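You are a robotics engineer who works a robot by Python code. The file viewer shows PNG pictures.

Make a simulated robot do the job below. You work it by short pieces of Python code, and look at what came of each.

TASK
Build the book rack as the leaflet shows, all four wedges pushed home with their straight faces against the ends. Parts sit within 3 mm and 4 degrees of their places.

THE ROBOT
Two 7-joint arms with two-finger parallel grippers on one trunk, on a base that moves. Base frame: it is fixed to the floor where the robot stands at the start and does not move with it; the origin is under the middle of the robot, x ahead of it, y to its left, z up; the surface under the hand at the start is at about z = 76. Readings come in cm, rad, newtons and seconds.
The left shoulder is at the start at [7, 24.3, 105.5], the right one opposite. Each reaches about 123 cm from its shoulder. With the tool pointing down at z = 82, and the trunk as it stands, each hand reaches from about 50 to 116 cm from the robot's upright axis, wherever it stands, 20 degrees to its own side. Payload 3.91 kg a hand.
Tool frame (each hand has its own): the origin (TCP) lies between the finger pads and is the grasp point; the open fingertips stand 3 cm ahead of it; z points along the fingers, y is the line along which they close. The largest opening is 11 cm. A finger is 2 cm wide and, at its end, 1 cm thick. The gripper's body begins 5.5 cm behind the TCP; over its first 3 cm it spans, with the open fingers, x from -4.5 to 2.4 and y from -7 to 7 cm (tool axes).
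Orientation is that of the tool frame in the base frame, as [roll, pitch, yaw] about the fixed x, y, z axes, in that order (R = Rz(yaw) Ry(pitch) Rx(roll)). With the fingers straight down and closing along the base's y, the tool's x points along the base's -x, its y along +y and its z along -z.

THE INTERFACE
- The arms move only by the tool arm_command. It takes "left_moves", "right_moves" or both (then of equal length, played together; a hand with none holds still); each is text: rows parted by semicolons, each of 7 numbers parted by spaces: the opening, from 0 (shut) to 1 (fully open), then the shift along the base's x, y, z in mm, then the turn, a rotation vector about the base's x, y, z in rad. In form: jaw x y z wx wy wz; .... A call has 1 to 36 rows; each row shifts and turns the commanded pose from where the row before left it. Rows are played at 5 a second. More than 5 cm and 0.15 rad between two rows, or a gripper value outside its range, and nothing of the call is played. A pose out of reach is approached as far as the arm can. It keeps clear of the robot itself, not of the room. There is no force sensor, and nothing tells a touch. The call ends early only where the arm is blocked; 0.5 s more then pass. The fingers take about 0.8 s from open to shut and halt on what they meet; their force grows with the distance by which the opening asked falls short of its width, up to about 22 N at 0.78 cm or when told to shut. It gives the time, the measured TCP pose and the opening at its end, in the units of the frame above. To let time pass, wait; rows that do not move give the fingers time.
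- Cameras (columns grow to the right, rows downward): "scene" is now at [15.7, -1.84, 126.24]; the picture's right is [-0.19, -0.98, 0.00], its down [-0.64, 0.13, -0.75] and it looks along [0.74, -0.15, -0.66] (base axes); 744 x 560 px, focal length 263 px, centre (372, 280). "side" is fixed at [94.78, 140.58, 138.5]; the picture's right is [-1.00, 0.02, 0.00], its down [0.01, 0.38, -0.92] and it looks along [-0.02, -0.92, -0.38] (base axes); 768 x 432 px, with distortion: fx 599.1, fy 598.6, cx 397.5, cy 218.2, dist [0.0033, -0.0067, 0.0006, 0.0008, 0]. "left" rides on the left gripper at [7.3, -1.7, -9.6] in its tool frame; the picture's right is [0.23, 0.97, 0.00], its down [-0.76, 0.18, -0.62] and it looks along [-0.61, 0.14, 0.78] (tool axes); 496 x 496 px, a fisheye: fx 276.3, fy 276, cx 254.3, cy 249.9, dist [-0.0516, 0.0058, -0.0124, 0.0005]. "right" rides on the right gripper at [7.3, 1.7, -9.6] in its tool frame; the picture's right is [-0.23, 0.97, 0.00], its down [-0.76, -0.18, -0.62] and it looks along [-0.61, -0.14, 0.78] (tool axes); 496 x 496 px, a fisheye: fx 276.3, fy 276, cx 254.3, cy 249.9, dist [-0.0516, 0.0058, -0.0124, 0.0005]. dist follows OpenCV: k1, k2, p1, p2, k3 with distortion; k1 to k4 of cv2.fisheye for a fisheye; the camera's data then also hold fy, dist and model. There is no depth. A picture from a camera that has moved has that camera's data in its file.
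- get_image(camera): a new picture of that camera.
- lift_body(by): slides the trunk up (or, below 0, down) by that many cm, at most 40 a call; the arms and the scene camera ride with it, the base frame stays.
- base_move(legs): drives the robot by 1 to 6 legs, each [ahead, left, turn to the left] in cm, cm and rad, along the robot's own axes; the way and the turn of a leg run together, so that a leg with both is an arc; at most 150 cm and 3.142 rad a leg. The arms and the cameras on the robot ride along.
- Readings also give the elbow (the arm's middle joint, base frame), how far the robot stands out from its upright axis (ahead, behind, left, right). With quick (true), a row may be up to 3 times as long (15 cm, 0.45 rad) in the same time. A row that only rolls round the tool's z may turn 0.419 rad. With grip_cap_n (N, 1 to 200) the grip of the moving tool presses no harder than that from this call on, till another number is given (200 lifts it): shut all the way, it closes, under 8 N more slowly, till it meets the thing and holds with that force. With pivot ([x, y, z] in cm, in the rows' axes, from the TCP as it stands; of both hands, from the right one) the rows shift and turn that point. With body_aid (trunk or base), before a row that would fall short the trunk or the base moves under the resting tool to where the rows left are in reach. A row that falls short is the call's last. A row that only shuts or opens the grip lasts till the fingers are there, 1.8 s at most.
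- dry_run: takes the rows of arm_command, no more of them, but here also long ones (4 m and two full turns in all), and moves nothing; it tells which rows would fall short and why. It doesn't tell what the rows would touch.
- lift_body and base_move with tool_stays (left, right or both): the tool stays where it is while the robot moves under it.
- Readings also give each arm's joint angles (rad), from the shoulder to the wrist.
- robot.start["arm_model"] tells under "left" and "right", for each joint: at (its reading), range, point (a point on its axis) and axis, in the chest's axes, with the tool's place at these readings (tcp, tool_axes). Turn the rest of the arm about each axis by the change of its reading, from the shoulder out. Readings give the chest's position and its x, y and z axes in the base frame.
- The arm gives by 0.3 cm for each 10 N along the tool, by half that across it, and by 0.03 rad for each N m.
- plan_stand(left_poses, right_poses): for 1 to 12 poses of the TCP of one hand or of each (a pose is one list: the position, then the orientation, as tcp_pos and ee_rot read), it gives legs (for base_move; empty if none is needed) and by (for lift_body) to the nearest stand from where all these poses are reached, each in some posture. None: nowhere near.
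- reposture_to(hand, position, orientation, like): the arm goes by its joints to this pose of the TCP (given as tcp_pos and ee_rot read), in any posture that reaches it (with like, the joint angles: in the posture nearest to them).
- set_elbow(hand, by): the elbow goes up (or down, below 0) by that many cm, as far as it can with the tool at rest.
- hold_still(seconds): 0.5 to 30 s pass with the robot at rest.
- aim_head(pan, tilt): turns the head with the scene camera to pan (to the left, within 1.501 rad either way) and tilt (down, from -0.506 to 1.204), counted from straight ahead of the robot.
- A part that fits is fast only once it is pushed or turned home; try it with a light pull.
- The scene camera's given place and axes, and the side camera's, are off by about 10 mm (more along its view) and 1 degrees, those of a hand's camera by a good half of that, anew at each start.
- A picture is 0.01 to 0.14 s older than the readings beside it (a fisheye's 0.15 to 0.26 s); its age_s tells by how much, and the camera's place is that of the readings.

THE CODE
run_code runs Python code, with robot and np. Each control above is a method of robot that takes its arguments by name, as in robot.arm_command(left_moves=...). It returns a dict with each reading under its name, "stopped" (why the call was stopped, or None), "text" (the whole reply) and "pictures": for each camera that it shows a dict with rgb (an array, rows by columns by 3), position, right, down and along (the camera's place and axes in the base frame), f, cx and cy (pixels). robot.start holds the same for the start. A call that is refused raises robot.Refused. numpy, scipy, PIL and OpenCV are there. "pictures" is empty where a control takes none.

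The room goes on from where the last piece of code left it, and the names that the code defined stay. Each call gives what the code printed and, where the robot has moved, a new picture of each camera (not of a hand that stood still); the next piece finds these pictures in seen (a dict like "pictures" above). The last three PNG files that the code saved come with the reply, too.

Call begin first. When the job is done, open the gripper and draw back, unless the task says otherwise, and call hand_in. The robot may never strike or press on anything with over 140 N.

Request:
begin()

```text
The code runs in /workdir/runs/start0.
clock: 0.0
left_tcp_pos: [70.75, 31.6, 104.93]
left_ee_rot: [3.141, -0.001, -3.14]
left_grip_width: 10.98
left_joint angles: [1.436, 0.951, -1.014, 1.92, 1.646, -2.012, 0.962]
left_elbow: [40.85, 66.49, 102.86]
right_tcp_pos: [82.27, -33.29, 111.36]
right_ee_rot: [-3.14, -0.002, 3.14]
right_grip_width: 10.98
right_joint angles: [1.634, 0.824, -1.168, 1.569, -1.531, 2.014, -2.381]
right_elbow: [46.18, -61.67, 109.74]
trunk travel left (down, up): [-50.0, 44.0]
robot x, y, heading: [0.04, -0.11, 0.0]
stands out: [89.0, 27.0, 76.1, 71.2]
chest position: [0.99, 0.08, 105.5]
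chest axes: [[1.0, 0.0, -0.0098], [0.0, 1.0, -0.0002], [0.0098, 0.0002, 1.0]]
head pan, tilt: [-0.195, 0.705]
at 0 s; pictures: scene, right, left, side
```

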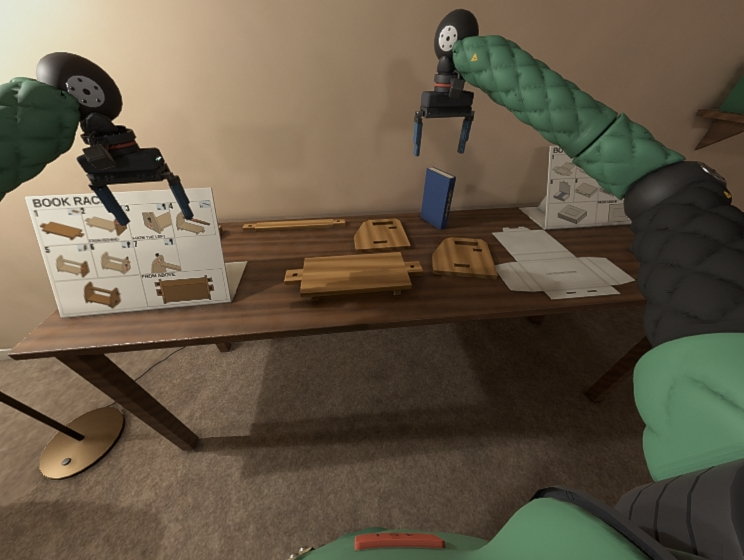

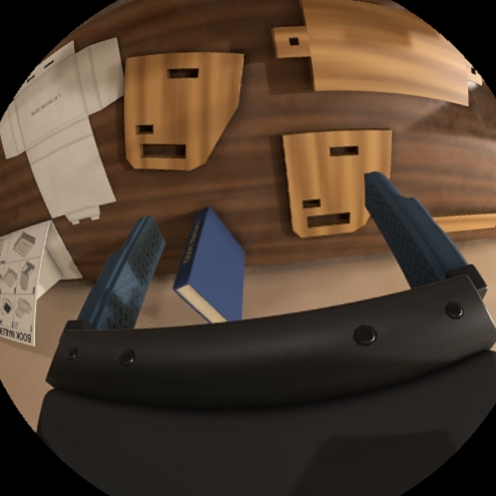

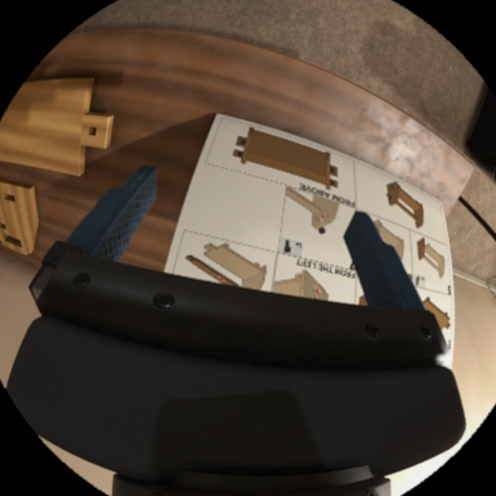

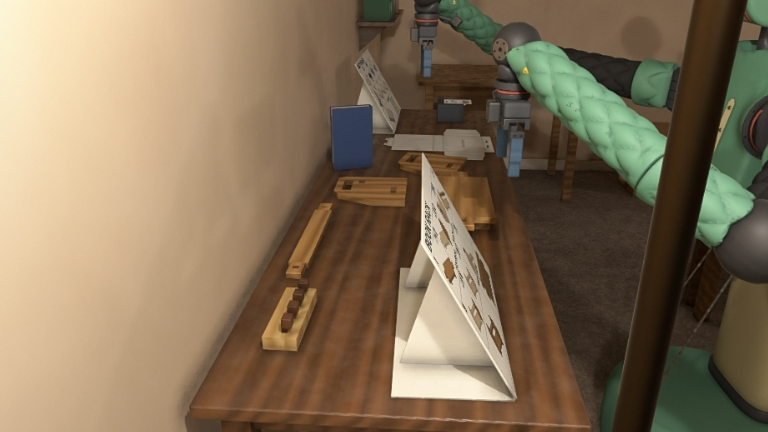

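```python
import numpy as np, cv2, time
from PIL import Image
print(robot.start.keys())
for k,v in robot.start['pictures'].items():
    print(k,{a:(b if a!='rgb' else b.shape) for a,b in v.items()})
print(robot.start['arm_model'])
def save(img,name,scale=1,crop=None):
    if crop is not None:
        x0,y0,x1,y1=crop; img=img[y0:y1,x0:x1]
    if scale!=1: img=cv2.resize(img,None,fx=scale,fy=scale,interpolation=cv2.INTER_CUBIC)
    Image.fromarray(img).save(name)
P=robot.start['pictures']
save(P['scene']['rgb'],'a.png',5,(15,180,255,325))
save(P['scene']['rgb'],'b.png',4,(230,160,530,320))
```

```text
dict_keys(['stopped', 'text', 'clock', 'left_tcp_pos', 'left_ee_rot', 'left_grip_width', 'left_joint angles', 'left_elbow', 'right_tcp_pos', 'right_ee_rot', 'right_grip_width', 'right_joint angles', 'right_elbow', 'trunk travel left (down, up)', 'robot x, y, heading', 'stands out', 'chest position', 'chest axes', 'head pan, tilt', 'pictures', 'arm_model'])
scene {'position': array([ 15.7 ,  -1.84, 126.24]), 'right': array([-0.1936, -0.9811,  0.0021]), 'down': array([-0.6437,  0.1254, -0.7549]), 'along': array([ 0.7404, -0.1475, -0.6558]), 'f': 262.9, 'cx': 372.0, 'cy': 280.0, 'age_s': 0.095, 'rgb': (560, 744, 3)}
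right {'position': array([ 75.15, -31.48, 120.93]), 'right': array([ 2.264e-01,  9.740e-01, -7.000e-04]), 'down': array([ 0.7624, -0.1768,  0.6224]), 'along': array([ 0.6061, -0.1415, -0.7827]), 'f': 276.3, 'cx': 254.3, 'cy': 249.9, 'fy': 276.0, 'dist': array([-0.0516,  0.0058, -0.0124,  0.0005]), 'model': 'fisheye', 'age_s': 0.193, 'rgb': (496, 496, 3)}
left {'position': array([ 63.59,  29.95, 114.66]), 'right': array([-0.2259,  0.9742,  0.0011]), 'down': array([0.7627, 0.1762, 0.6223]), 'along': array([ 0.606 ,  0.1414, -0.7828]), 'f': 276.3, 'cx': 254.3, 'cy': 249.9, 'fy': 276.0, 'dist': array([-0.0516,  0.0058, -0.0124,  0.0005]), 'model': 'fisheye', 'age_s': 0.174, 'rgb': (496, 496, 3)}
side {'position': array([ 94.78, 140.58, 138.5 ]), 'right': array([-0.9998,  0.0221,  0.    ]), 'down': array([ 0.0085,  0.3848, -0.923 ]), 'along': array([-0.0204, -0.9228, -0.3848]), 'f': 599.1, 'cx': 397.5, 'cy': 218.2, 'fy': 598.6, 'dist': array([ 0.0033, -0.0067,  0.0006,  0.0008,  0.    ]), 'model': 'radial', 'age_s': 0.089, 'rgb': (432, 768, 3)}
{'left': {'at': [1.43676, 0.95103, -1.01456, 1.92004, 1.64515, -2.01219, 0.96255], 'range': [[-1.15192, 2.96706], [-0.40143, 2.56563], [-2.56563, 2.56563], [0.03491, 2.51327], [-2.86234, 2.86234], [-2.00713, 2.00713], [-3.00197, 3.00197]], 'point': [[5.96, 15.57, 0.14], [5.96, 24.23, 0.14], [15.31, 37.44, -1.03], [39.92, 66.42, -2.12], [51.02, 56.78, 5.15], [68.29, 31.59, 19.96], [68.39, 31.59, 14.46]], 'axis': [[0.0, -1.0, -0.0002], [0.124, -0.0002, 0.9923], [-0.5764, -0.814, 0.0719], [0.3211, -0.3065, -0.8961], [-0.5089, 0.7421, -0.4362], [-0.8204, -0.5716, -0.0155], [-0.0185, -0.0006, 0.9998]], 'slides': [False, False, False, False, False, False, False], 'tcp': [68.64, 31.6, 0.96], 'tool_axes': [[-0.9998, -0.0002, -0.0185], [-0.0002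, 1.0, 0.0006], [0.0185, 0.0006, -0.9998]]}, 'right': {'at': [1.6331, 0.82432, -1.16675, 1.56975, -1.53153, 2.01411, -2.37976], 'range': [[-1.15192, 2.96706], [-0.40143, 2.56563], [-2.56563, 2.56563], [0.03491, 2.51327], [-2.86234, 2.86234], [-2.00713, 2.00713], [-3.00197, 3.00197]], 'point': [[5.96, -15.61, 0.13], [5.96, -24.27, 0.13], [16.95, -36.18, 0.92], [44.99, -61.65, 4.41], [57.81, -54.42, 11.63], [79.72, -33.25, 26.6], [79.83, -33.25, 21.1]], 'axis': [[0.0, -1.0, -0.0002], [0.0721, 0.0002, -0.9974], [0.6773, -0.7341, 0.0488], [-0.3541, -0.2671, 0.8962], [0.6456, 0.6236, 0.4409], [-0.69, 0.7237, -0.0131], [0.0187, -0.0003, -0.9998]], 'slides': [False, False, False, False, False, False, False], 'tcp': [80.08, -33.26, 7.6], 'tool_axes': [[-0.9998, 0.0001, -0.0187], [0.0001, 1.0, -0.0003], [0.0187, -0.0003, -0.9998]]}}
at 0 s; pictures: a.png, b.png
```

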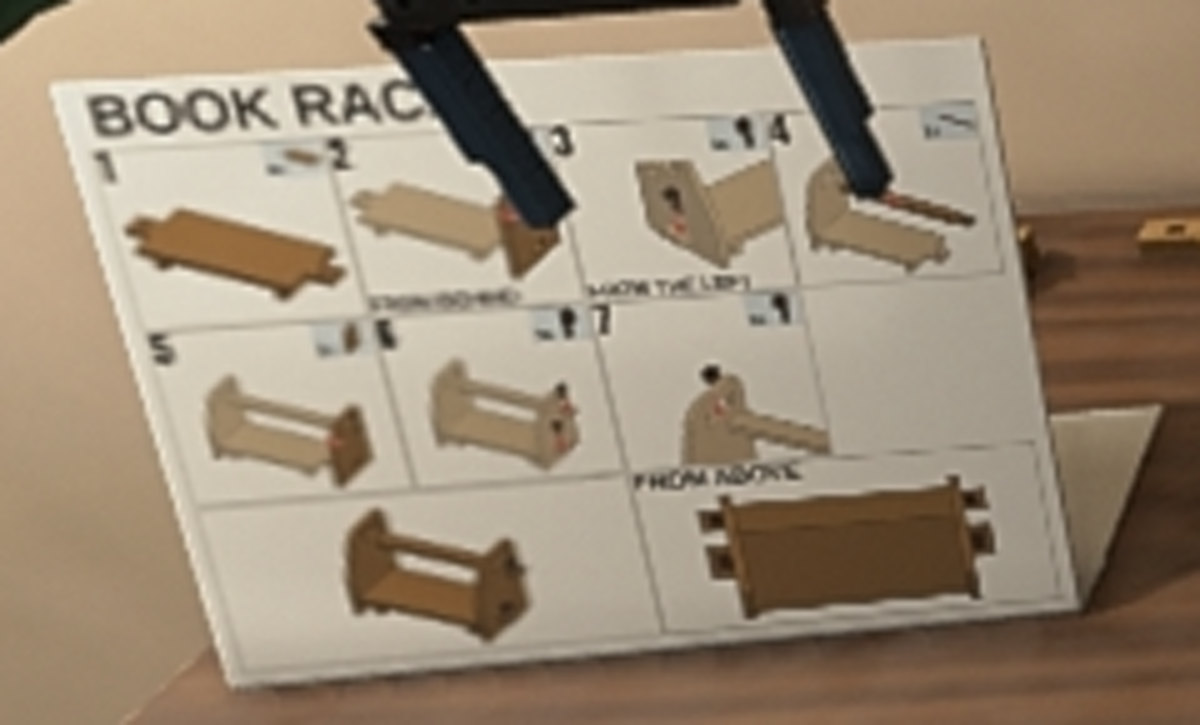

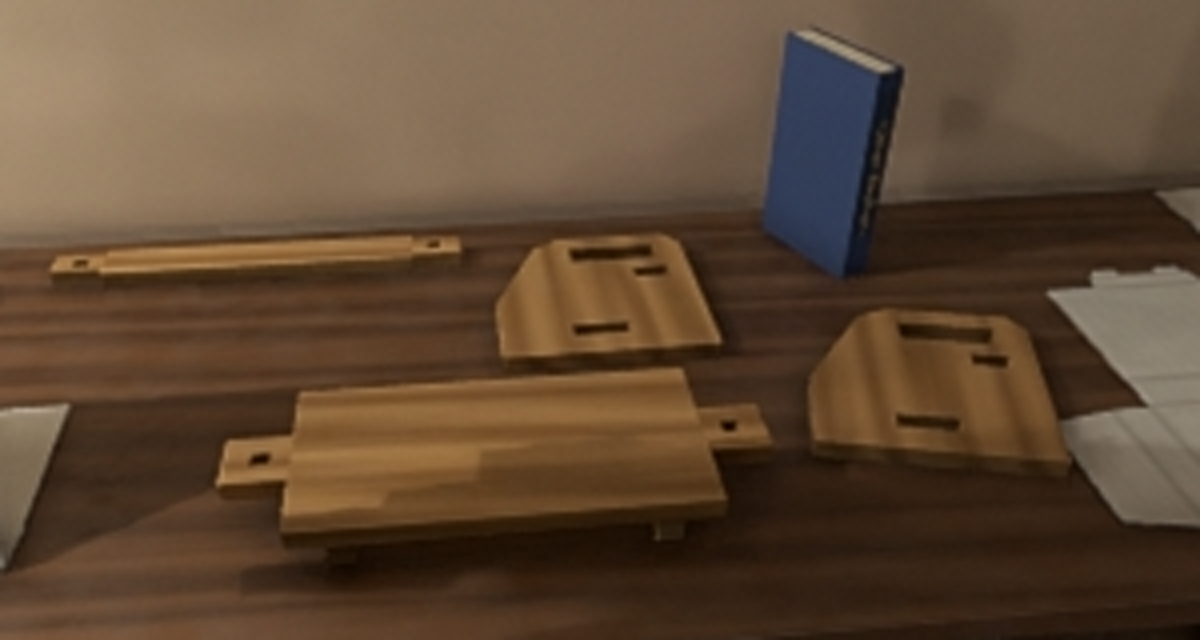

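```python
lib = r'''
import numpy as np, cv2, time, pickle
from PIL import Image
from scipy.spatial.transform import Rotation as Rot
np.set_printoptions(precision=3, suppress=True, linewidth=150)
def save(img,name,scale=1,crop=None,rot=0):
    if crop is not None:
        x0,y0,x1,y1=crop; img=img[y0:y1,x0:x1]
    if scale!=1: img=cv2.resize(img,None,fx=scale,fy=scale,interpolation=cv2.INTER_CUBIC)
    if rot: img=np.rot90(img,rot)
    Image.fromarray(np.ascontiguousarray(img)).save(name)
def camR(c):
    R=np.stack([c['right'],c['down'],c['along']],1).astype(float)
    u,s,vt=np.linalg.svd(R); return u@vt
def ray(c,uv):
    uv=np.atleast_2d(np.array(uv,float))
    x=(uv[:,0]-c['cx'])/c['f']; y=(uv[:,1]-c['cy'])/c.get('fy',c['f'])
    m=c.get('model')
    if m=='fisheye':
        k=c['dist']; td=np.hypot(x,y); t=td.copy()
        for i in range(20):
            f=t*(1+k[0]*t**2+k[1]*t**4+k[2]*t**6+k[3]*t**8)-td
            df=1+3*k[0]*t**2+5*k[1]*t**4+7*k[2]*t**6+9*k[3]*t**8
            t=t-f/df
        s=np.sin(t)/np.maximum(td,1e-9)
        d=np.stack([x*s,y*s,np.cos(t)],1)
    elif m=='radial':
        K=np.array([[c['f'],0,c['cx']],[0,c['fy'],c['cy']],[0,0,1]])
        p=cv2.undistortPoints(uv.reshape(-1,1,2),K,np.array(c['dist'])).reshape(-1,2)
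        d=np.c_[p,np.ones(len(p))]
    else:
        d=np.stack([x,y,np.ones_like(x)],1)
    d/=np.linalg.norm(d,axis=1,keepdims=True)
    return d@camR(c).T
def proj(c,X):
    X=np.atleast_2d(np.array(X,float))
    p=(X-c['position'])@camR(c)
    m=c.get('model')
    if m=='fisheye':
        k=c['dist']; r=np.hypot(p[:,0],p[:,1]); t=np.arctan2(r,p[:,2])
        tt=np.minimum(t,1.3)
        td=tt*(1+k[0]*tt**2+k[1]*tt**4+k[2]*tt**6+k[3]*tt**8)+(t-tt)
        x=p[:,0]*td/np.maximum(r,1e-9); y=p[:,1]*td/np.maximum(r,1e-9)
    else:
        x=p[:,0]/p[:,2]; y=p[:,1]/p[:,2]
        if m=='radial':
            k1,k2,p1,p2,k3=c['dist']; r2=x*x+y*y; g=1+k1*r2+k2*r2**2+k3*r2**3
            x,y=x*g+2*p1*x*y+p2*(r2+2*x*x), y*g+p1*(r2+2*y*y)+2*p2*x*y
    return np.stack([c['cx']+c['f']*x,c['cy']+c.get('fy',c['f'])*y],1)
def onplane(c,uv,val,axis=2):
    d=ray(c,uv); t=(val-c['position'][axis])/d[:,axis]
    return c['position']+d*t[:,None]
def tri(obs):
    A=np.zeros((3,3)); b=np.zeros(3)
    for c,uv in obs:
        d=ray(c,uv)[0]; M=np.eye(3)-np.outer(d,d); A+=M; b+=M@c['position']
    X=np.linalg.solve(A,b)
    return X,[np.round(proj(c,X)[0]-np.array(uv),1) for c,uv in obs]
def rectify(c,O,U,V,w,h,ppc):
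    # picture of the plane O+a*U+b*V, a in 0..w (to the right), b in 0..h (down)
    a,b=np.meshgrid(np.arange(int(w*ppc))/ppc,np.arange(int(h*ppc))/ppc)
    X=np.array(O,float)+a.reshape(-1,1)*np.array(U,float)+b.reshape(-1,1)*np.array(V,float)
    uv=proj(c,X).astype(np.float32)
    return cv2.remap(c['rgb'],uv[:,0].reshape(a.shape),uv[:,1].reshape(a.shape),cv2.INTER_CUBIC)
def topview(c,z,x0,x1,y0,y1,ppc=20,grid=2):
    # up = +x, left = +y
    im=rectify(c,[x1,y1,z],[0,-1,0],[-1,0,0],y1-y0,x1-x0,ppc).copy()
    if grid:
        for x in np.arange(np.ceil(x0/grid)*grid,x1,grid):
            r=int(round((x1-x)*ppc)); cv2.line(im,(0,r),(8,r),(0,255,0),1); cv2.putText(im,'%g'%x,(10,r+4),0,0.4,(0,255,0),1)
            for y in np.arange(np.ceil(y0/grid)*grid,y1,grid):
                cv2.circle(im,(int(round((y1-y)*ppc)),r),1,(0,255,255),-1)
        for y in np.arange(np.ceil(y0/grid)*grid,y1,grid):
            q=int(round((y1-y)*ppc)); cv2.line(im,(q,0),(q,8),(0,255,0),1); cv2.putText(im,'%g'%y,(q-10,20),0,0.4,(0,255,0),1)
    return im
def zoom(img,crop,s,step=10):
    x0,y0,x1,y1=crop
    M=np.array([[s,0,-x0*s],[0,s,-y0*s]],float)
    im=cv2.warpAffine(img,M,(int((x1-x0)*s),int((y1-y0)*s)),flags=cv2.INTER_CUBIC)
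    if step:
        for x in range(int(np.ceil(x0/step)*step),x1,step):
            q=int((x-x0)*s); cv2.line(im,(q,0),(q,6),(0,255,0),1); cv2.putText(im,str(x),(q-10,18),0,0.35,(0,255,0),1)
        for y in range(int(np.ceil(y0/step)*step),y1,step):
            q=int((y-y0)*s); cv2.line(im,(0,q),(6,q),(0,255,0),1); cv2.putText(im,str(y),(8,q+4),0,0.35,(0,255,0),1)
    return im
def E2R(e): return Rot.from_euler('xyz',e).as_matrix()
def R2E(R): return Rot.from_matrix(R).as_euler('xyz')
def Rx(d): return Rot.from_euler('x',d,degrees=True).as_matrix()
def Ry(d): return Rot.from_euler('y',d,degrees=True).as_matrix()
def Rz(d): return Rot.from_euler('z',d,degrees=True).as_matrix()
DOWN=np.diag([-1.,1,-1])
'''
open('lib.py','w').write(lib); exec(lib)
P=robot.start['pictures']; S=P['scene']
for n,uv,z in [('leaf BL',(62,317),76),('leaf BR',(231,301),76),('leaf back',(247,262),76),('tabFL',(10,355),76),('tabF',(630,299),76),('tabBack',(400,213),76),
  ('shelf FL',(300.5,289),79.5),('shelf FR',(411,285),79.5),('shelf BL',(304.5,258.5),79.5),('shelf BR',(400.5,252.5),79.5),
  ('rail L',(243,226),77.5),('rail R',(345,221),77.5),('book',(441,229),76),('book2',(421,218),76)]:
    print(n,onplane(S,uv,z)[0])
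D=P['side']
for n,uv,z in [('leafBL',(515,398),76),('leafback',(392,395),76),('leafback2',(400,268),76),('tab',(192,407),76),('tab2',(588,422),76),('holder',(264,348),76),('holder',(297,350),76),('holder',(316,302),76)]:
    print(n,onplane(D,uv,z)[0])
print(tri([(S,(26,196)),(D,(426,243))]))
print(tri([(S,(211,187)),(D,(423,152))]))
save(topview(S,77.5,50,115,-70,60,8,10),'a.png')
save(zoom(D['rgb'],(240,90,520,360),4,20),'b.png')
```

```text
leaf BL [73.401 65.648 76.   ]
leaf BR [71.233 25.387 76.   ]
leaf back [88.472 23.93  76.   ]
tabFL [63.023 69.386 76.   ]
tabF [ 51.44  -79.951  76.   ]
tabBack [111.564 -32.639  76.   ]
shelf FL [68.522  6.629 79.5  ]
shelf FR [ 64.503 -22.121  79.5  ]
shelf BL [81.944  5.56  79.5  ]
shelf BR [ 79.472 -23.481  79.5  ]
rail L [109.688  28.091  77.5  ]
rail R [106.322  -9.341  77.5  ]
book [ 96.119 -44.231  76.   ]
book2 [105.798 -39.72   76.   ]
leafBL [74.602 64.735 76.   ]
leafback [93.958 63.609 76.   ]
leafback2 [91.55  19.987 76.   ]
tab [124.867  65.75   76.   ]
tab2 [64.823 70.346 76.   ]
holder [116.607  50.361  76.   ]
holder [110.641  51.1    76.   ]
holder [108.984  34.563  76.   ]
(array([ 88.446,  64.089, 101.88 ]), [array([ 1.3, -4.2]), array([4.3, 5.7])])
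(array([ 86.299,  23.968, 102.663]), [array([ 0.5, -7.4]), array([3.6, 7.8])])
at 0 s; pictures: a.png, b.png
```

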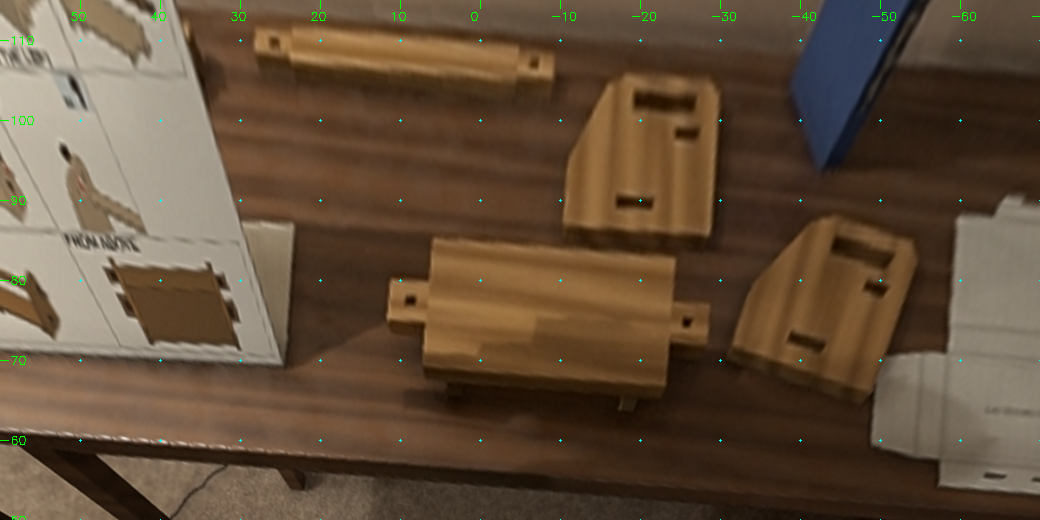

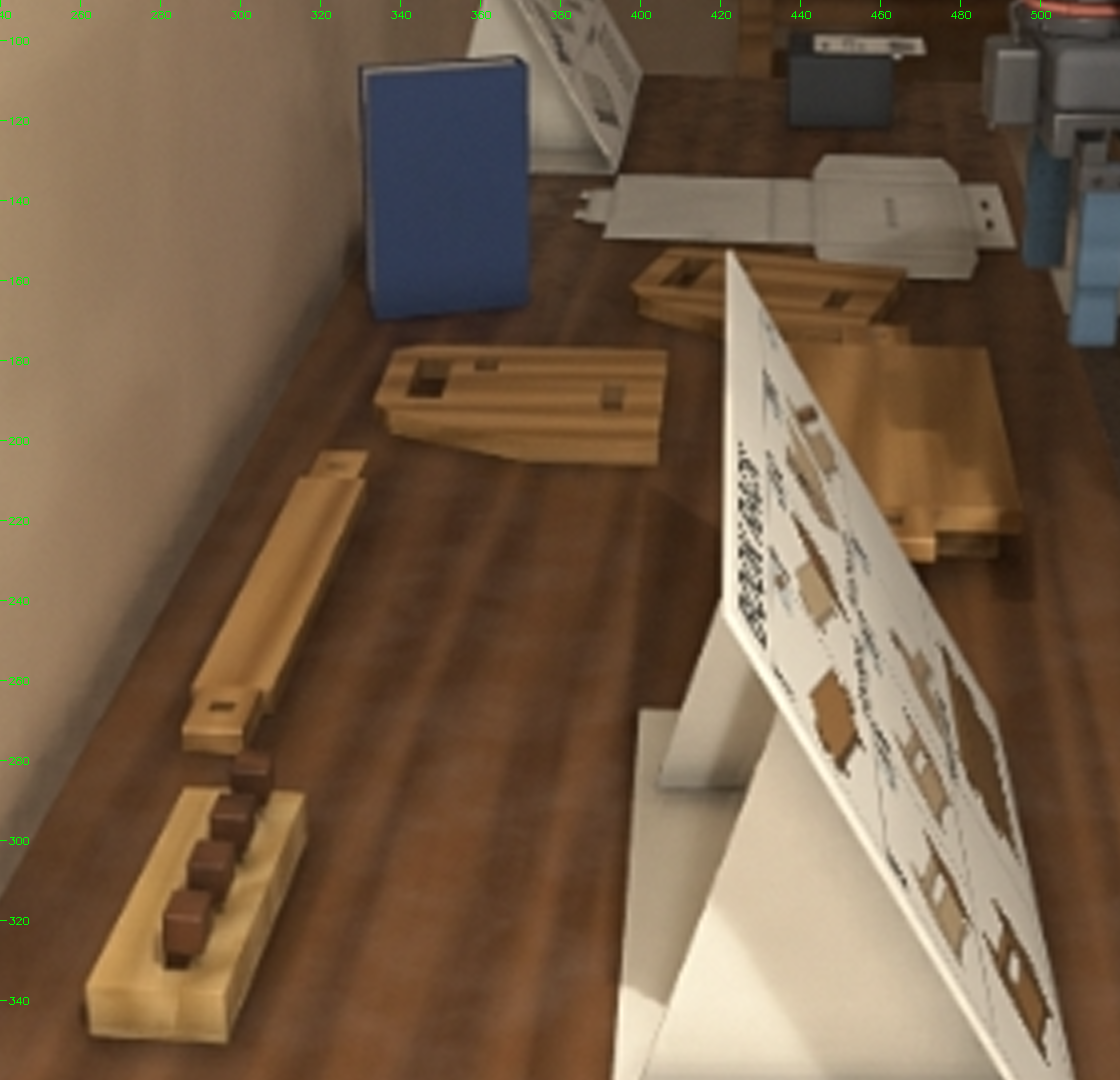

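```python
lib2 = r'''
ST={}
JAW={'left':1.0,'right':1.0}
def upd(r):
    for k,v in r.items():
        if k not in('pictures','text'): ST[k]=v
    if r.get('stopped'): print('STOPPED:',r['stopped'])
    return r
def pose(h): return np.array(ST[h+'_tcp_pos'],float),E2R(ST[h+'_ee_rot'])
def show(h):
    print(h,'pos',np.array(ST[h+'_tcp_pos']),'rot',np.array(ST[h+'_ee_rot']),'grip',ST[h+'_grip_width'],'q',np.array(ST[h+'_joint angles']),'elbow',np.array(ST[h+'_elbow']),'t',ST['clock'])
def seg_rows(p0,R0,p1,R1,jaw,step=3.0,astep=0.11,n=None):
    dp=np.array(p1,float)-p0; w=Rot.from_matrix(R1@R0.T).as_rotvec()
    if n is None: n=max(1,int(np.ceil(max(np.linalg.norm(dp)/step,np.linalg.norm(w)/astep))))
    if n>=4:
        wt=np.ones(n+1); wt[0]=wt[-1]=0.5
    else: wt=np.ones(n)
    wt=wt/wt.sum()
    return [[jaw,*(dp*10*a),*(w*a)] for a in wt]
def fmt(rows): return '; '.join(' '.join('%.5f'%v for v in r) for r in rows)
def plan(h,wps,jaw=None,step=3.0,astep=0.11):
    p,R=pose(h); rows=[]
    jaw=JAW[h] if jaw is None else jaw
    for w in wps:
        p1=p if w[0] is None else np.array(w[0],float); R1=R if w[1] is None else w[1]
        rows+=seg_rows(p,R,p1,R1,jaw,step,astep); p,R=p1,R1
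    return rows
def play(h,rows,**kw):
    r=None
    for i in range(0,len(rows),36):
        r=upd(robot.arm_command(**{h+'_moves':fmt(rows[i:i+36])},**kw))
        JAW[h]=rows[i:i+36][-1][0]
        if r.get('stopped'): print(r['text']); break
    return r
def dry(h,wps):
    rows=plan(h,wps,step=4.5,astep=0.14)
    if len(rows)>36: rows=plan(h,wps,step=15,astep=0.45)
    r=robot.dry_run(**{h+'_moves':fmt(rows[:36])}); print(len(rows),'rows:',r['text']); return r
def go(h,wps,jaw=None,step=3.0,astep=0.11,quiet=False,**kw):
    r=play(h,plan(h,wps,jaw,step,astep),**kw)
    if not quiet: show(h)
    return r
def rel(h,d,step=1.0,w=None,quiet=False,**kw):
    rows=seg_rows(np.zeros(3),np.eye(3),d,np.eye(3) if w is None else w,JAW[h],step,0.06)
    r=play(h,rows,**kw)
    if not quiet: show(h)
    return r
def grip(h,j,**kw):
    r=play(h,[[j,0,0,0,0,0,0]],**kw); show(h); return r
PICS={}
def snap(cam,name=None):
    r=robot.get_image(camera=cam); c=dict(r['pictures'][cam])
    c['cam']=cam
    if cam in('left','right'):
        c['tcp'],c['Rt']=pose(cam); c['grip']=ST[cam+'_grip_width']
    c['ST']=dict(ST)
    if name:
        PICS[name]=c; pickle.dump(c,open('pic_%s.pkl'%name,'wb'))
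    return c
def still(t=0.5): return upd(robot.hold_still(seconds=t))
'''
open('lib2.py','w').write(lib2); exec(lib2)
upd(robot.start)
for k in P: PICS['s_'+k]=P[k]
print('lamp base',onplane(S,(82,443),2), 'pole', tri([(S,(0,392)),(D,(640,400))]))
print(onplane(S,[(0,392),(40,416)],85,0))
Rt=Ry(-45)@DOWN; print(Rt)
dry('left',[([66,36,106],None),([70,45,100],Rt)])
r=robot.get_image(camera='left'); print(r.keys(), r['text'])
```

```text
lamp base [[ 76.908 109.855   2.   ]] pole (array([54.416, 65.092, 75.405]), [array([ 2.5, -1.8]), array([2.6, 0.8])])
[[ 85.    119.341  34.438]
 [ 85.    121.089  14.722]]
[[-0.707  0.     0.707]
 [ 0.     1.     0.   ]
 [-0.707  0.    -0.707]]
9 rows: every row is in reach
dict_keys(['stopped', 'text', 'taken', 'pictures']) taken
at 0 s; pictures: scene, side
```

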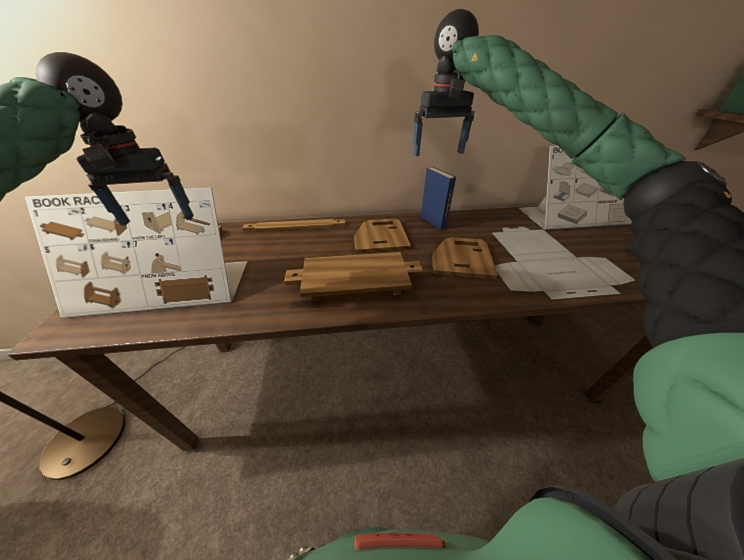

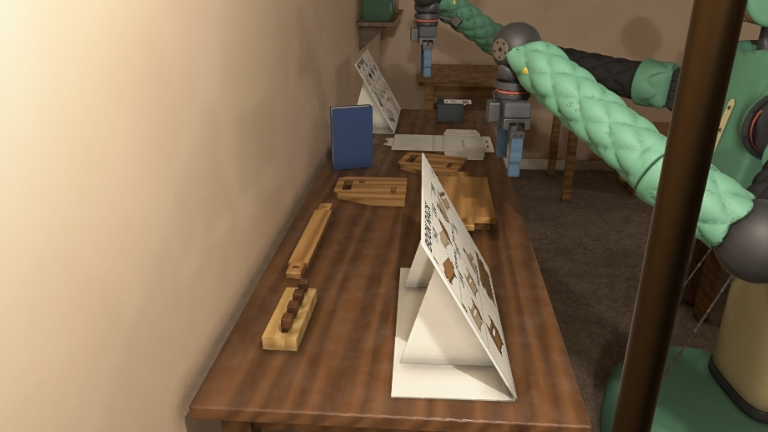

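```python
go('left',[([66,36,106],None),([70,43,100],Ry(-45)@DOWN)])
c=snap('left','leaf1')
save(c['rgb'],'a.png',2.2,rot=2)
```

```text
left pos [ 69.78  43.17 100.12] rot [-3.138  0.786 -3.139] grip 10.98 q [ 1.398  1.393 -1.187  2.225  1.08  -1.227  0.888] elbow [ 20.11  76.9  104.43] t 3.6
at 4 s; pictures: scene, left, side, a.png
```

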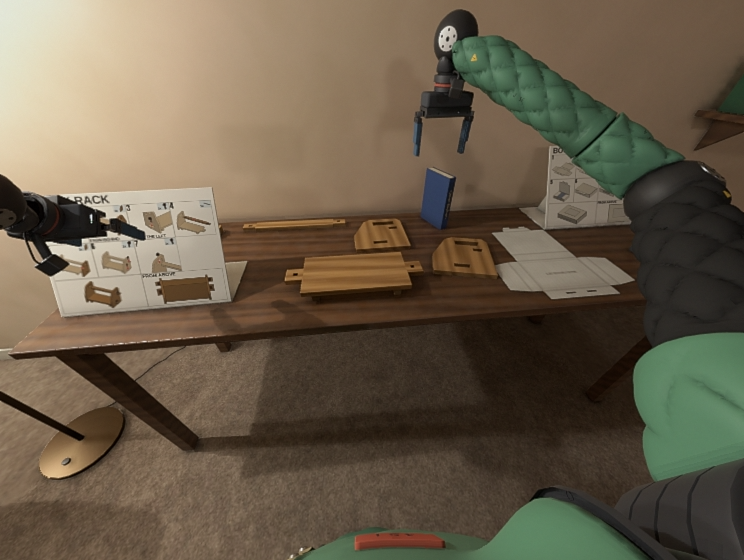

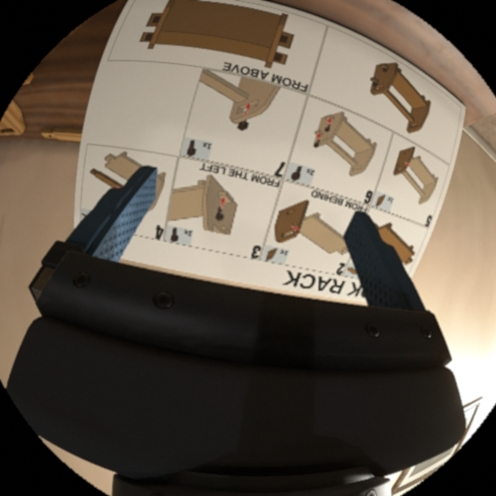

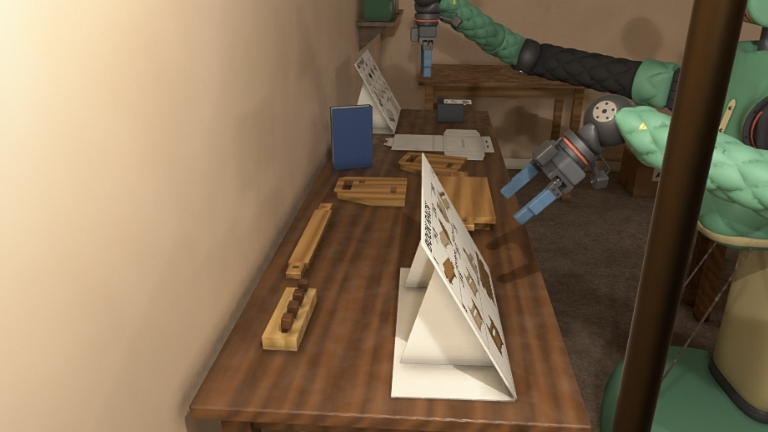

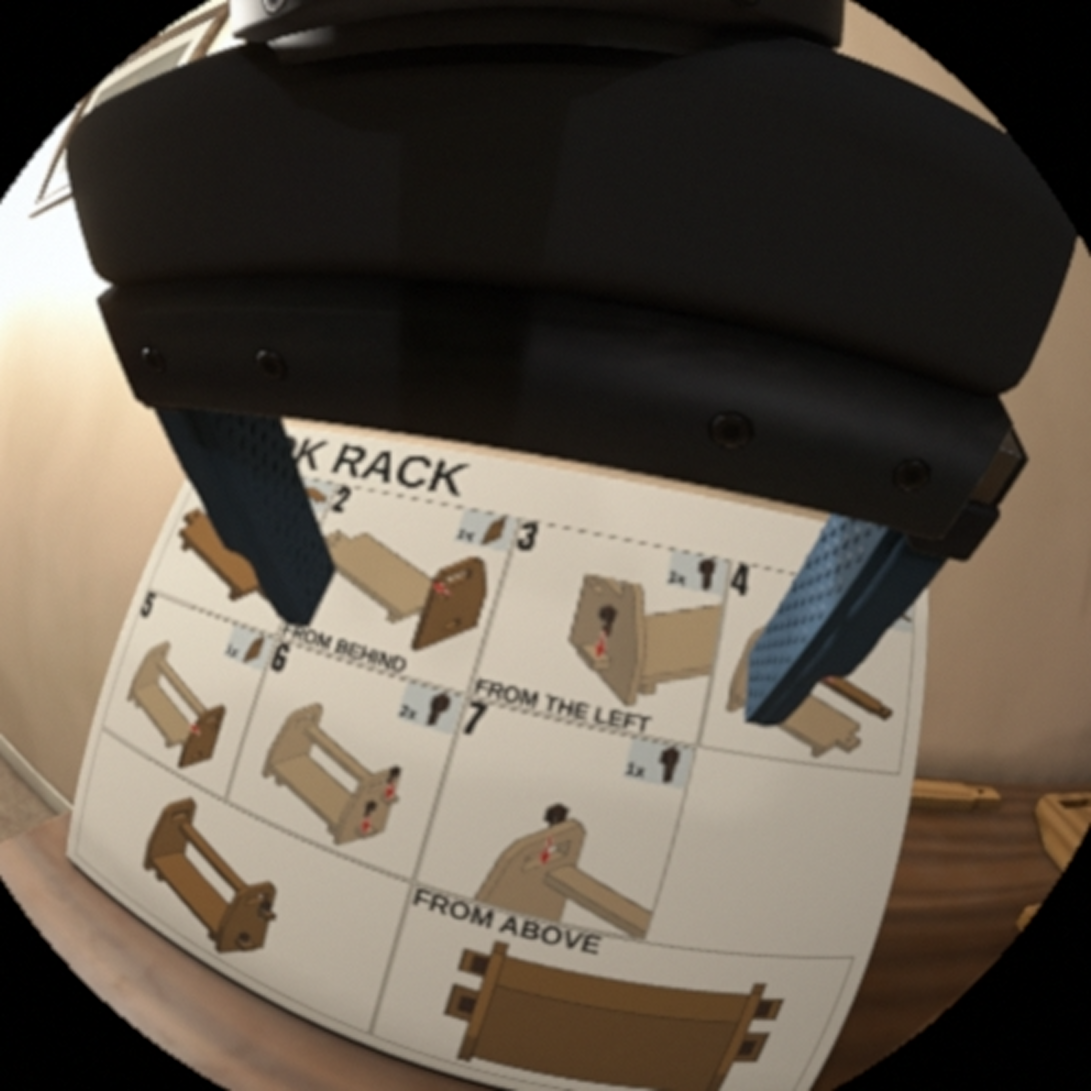

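```python
c=PICS['leaf1']; L0=P['left']
# corners: bottom-left of leaflet; the crossing of the lines left of FROM ABOVE
print(tri([(c,(464,106)),(L0,(448,205))]))
print(tri([(c,(307,96)),(L0,(353,209))]))
print(tri([(c,(326,26)),(L0,(354,161))]))
print(tri([(c,(107,60)),(L0,(206,163))]))
print(tri([(c,(178,156)),(L0,(279,238))]))
save(zoom(L0['rgb'],(150,100,470,320),3.5,20),'a.png')
save(zoom(c['rgb'],(60,0,480,320),2.7,20),'b.png')
```

```text
(array([73.046, 66.778, 78.727]), [array([4.4, 7.6]), array([-4.3, -3.7])])
(array([77.3  , 46.531, 84.581]), [array([-0.4, -0.5]), array([0.3, 0.3])])
(array([72.373, 46.659, 78.411]), [array([0.8, 1.1]), array([-0.6, -0.8])])
(array([75.692, 27.064, 84.501]), [array([-0.5, -0.5]), array([0.3, 0.6])])
(array([79.054, 36.417, 92.458]), [array([-3.4, -3.5]), array([3. , 3.1])])
at 4 s; pictures: a.png, b.png
```

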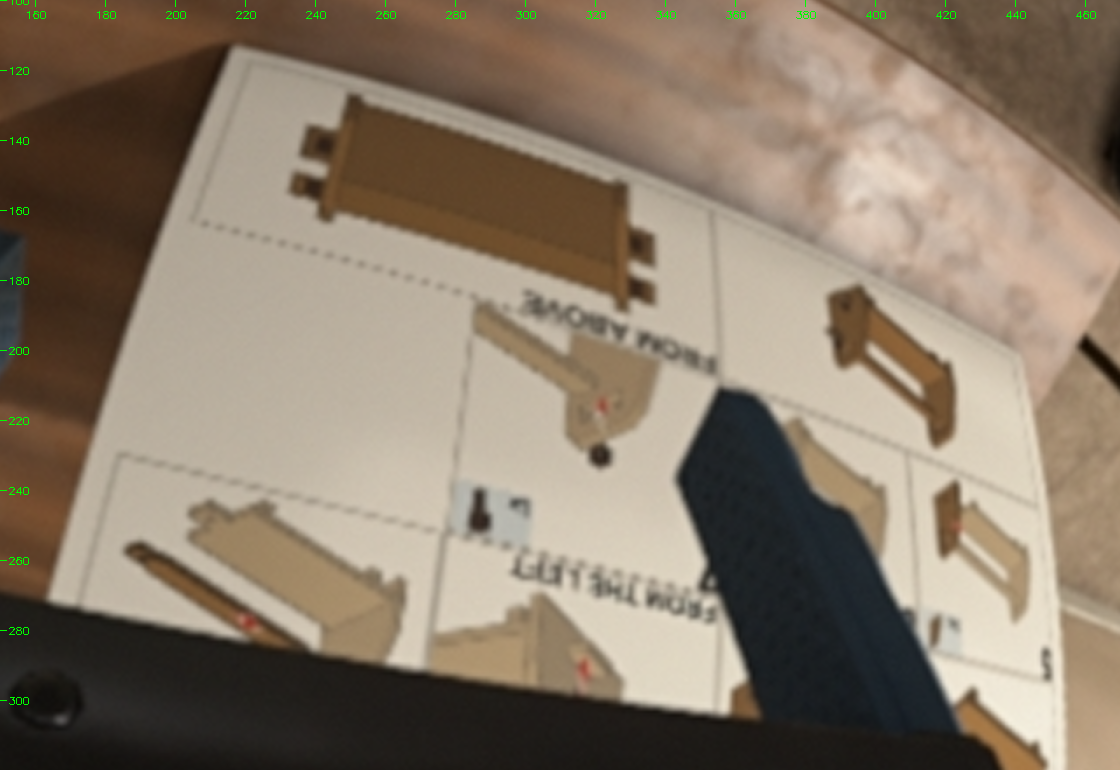

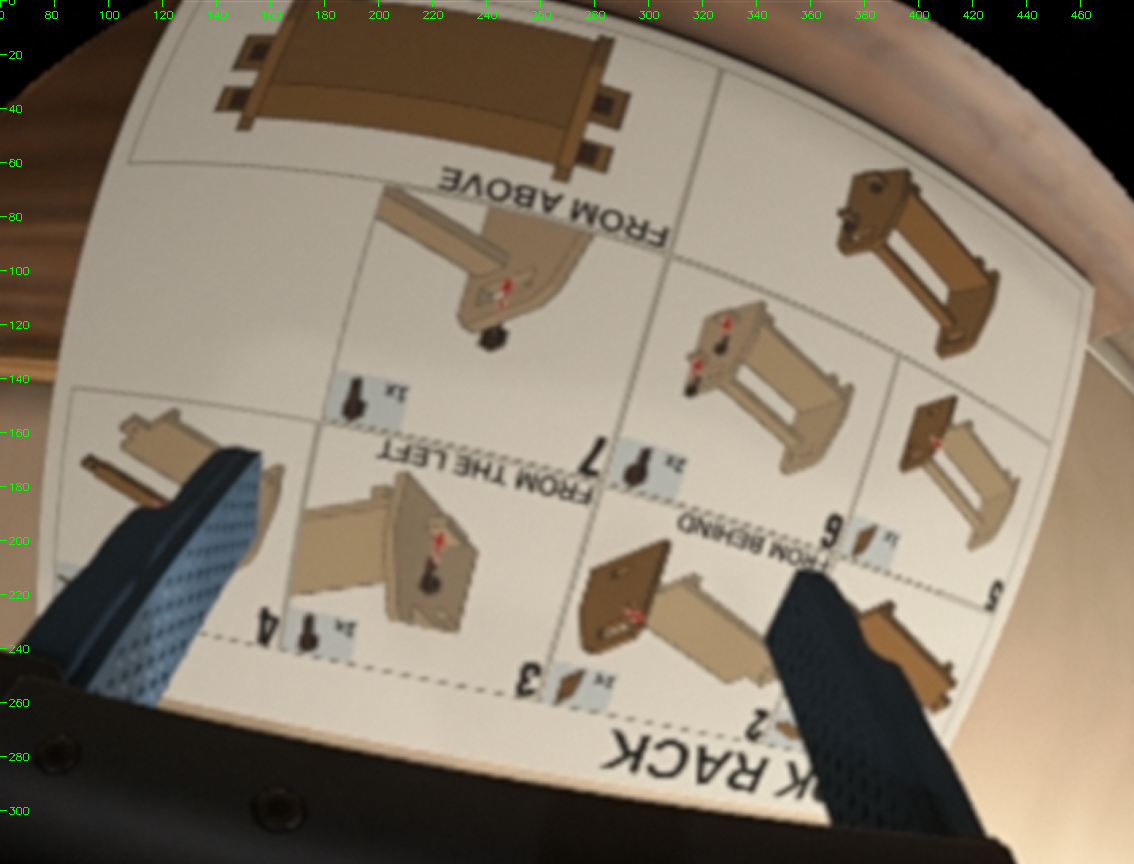

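```python
Ul=np.array([-0.082,-0.9966,0]); Vl=np.array([-0.49*0.9966,0.49*0.082,-0.872]); Nl=np.cross(Vl,Ul); Ol=np.array([77.3,46.5,84.6])
print(Nl)
Rl=Rz(-4.7)@Ry(-45)@DOWN
def leafpose(a,b,d=19.5):
    cam=Ol+a*Ul+b*Vl+Nl*d
    return cam-Rl@np.array([7.3,-1.7,-9.6])
ims=[]
for i,(a,b) in enumerate([(9,-12.5),(-10,-12.5),(-10,-3)]):
    p=leafpose(a,b); print(p, 'tip clearance',(p+Rl[:,2]*3-Ol)@Nl)
    go('left',[(p,Rl)]); still()
    c=snap('left','leaf%d'%(i+2))
    save(rectify(c,Ol+(a-12)*Ul+(b-7)*Vl,Ul,Vl,24,14,50),'abc'[i]+'.png')
```

```text
[-0.869  0.072  0.49 ]
[ 77.769  39.138 103.428] tip clearance 5.401849367664394
left pos [ 77.76  38.96 103.61] rot [3.141 0.784 3.055] grip 10.98 q [ 1.433  1.213 -1.155  2.063  1.121 -1.265  0.775] elbow [ 28.9   73.54 104.03] t 5.1
[ 79.327  58.073 103.428] tip clearance 5.401849367664401
left pos [ 79.21  57.98 103.23] rot [3.135 0.787 3.06 ] grip 10.98 q [ 1.405  1.396 -1.155  1.857  1.304 -1.082  0.419] elbow [ 19.68  77.07 104.83] t 7.7
[74.688 58.455 95.144] tip clearance 5.401849367664398
left pos [75.01 58.65 95.25] rot [3.139 0.788 3.059] grip 10.98 q [ 1.286  1.499 -1.196  1.957  1.25  -0.93   0.471] elbow [ 14.43  78.02 104.67] t 9.5
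at 10 s; pictures: scene, left, side, a.png, b.png, c.png
```

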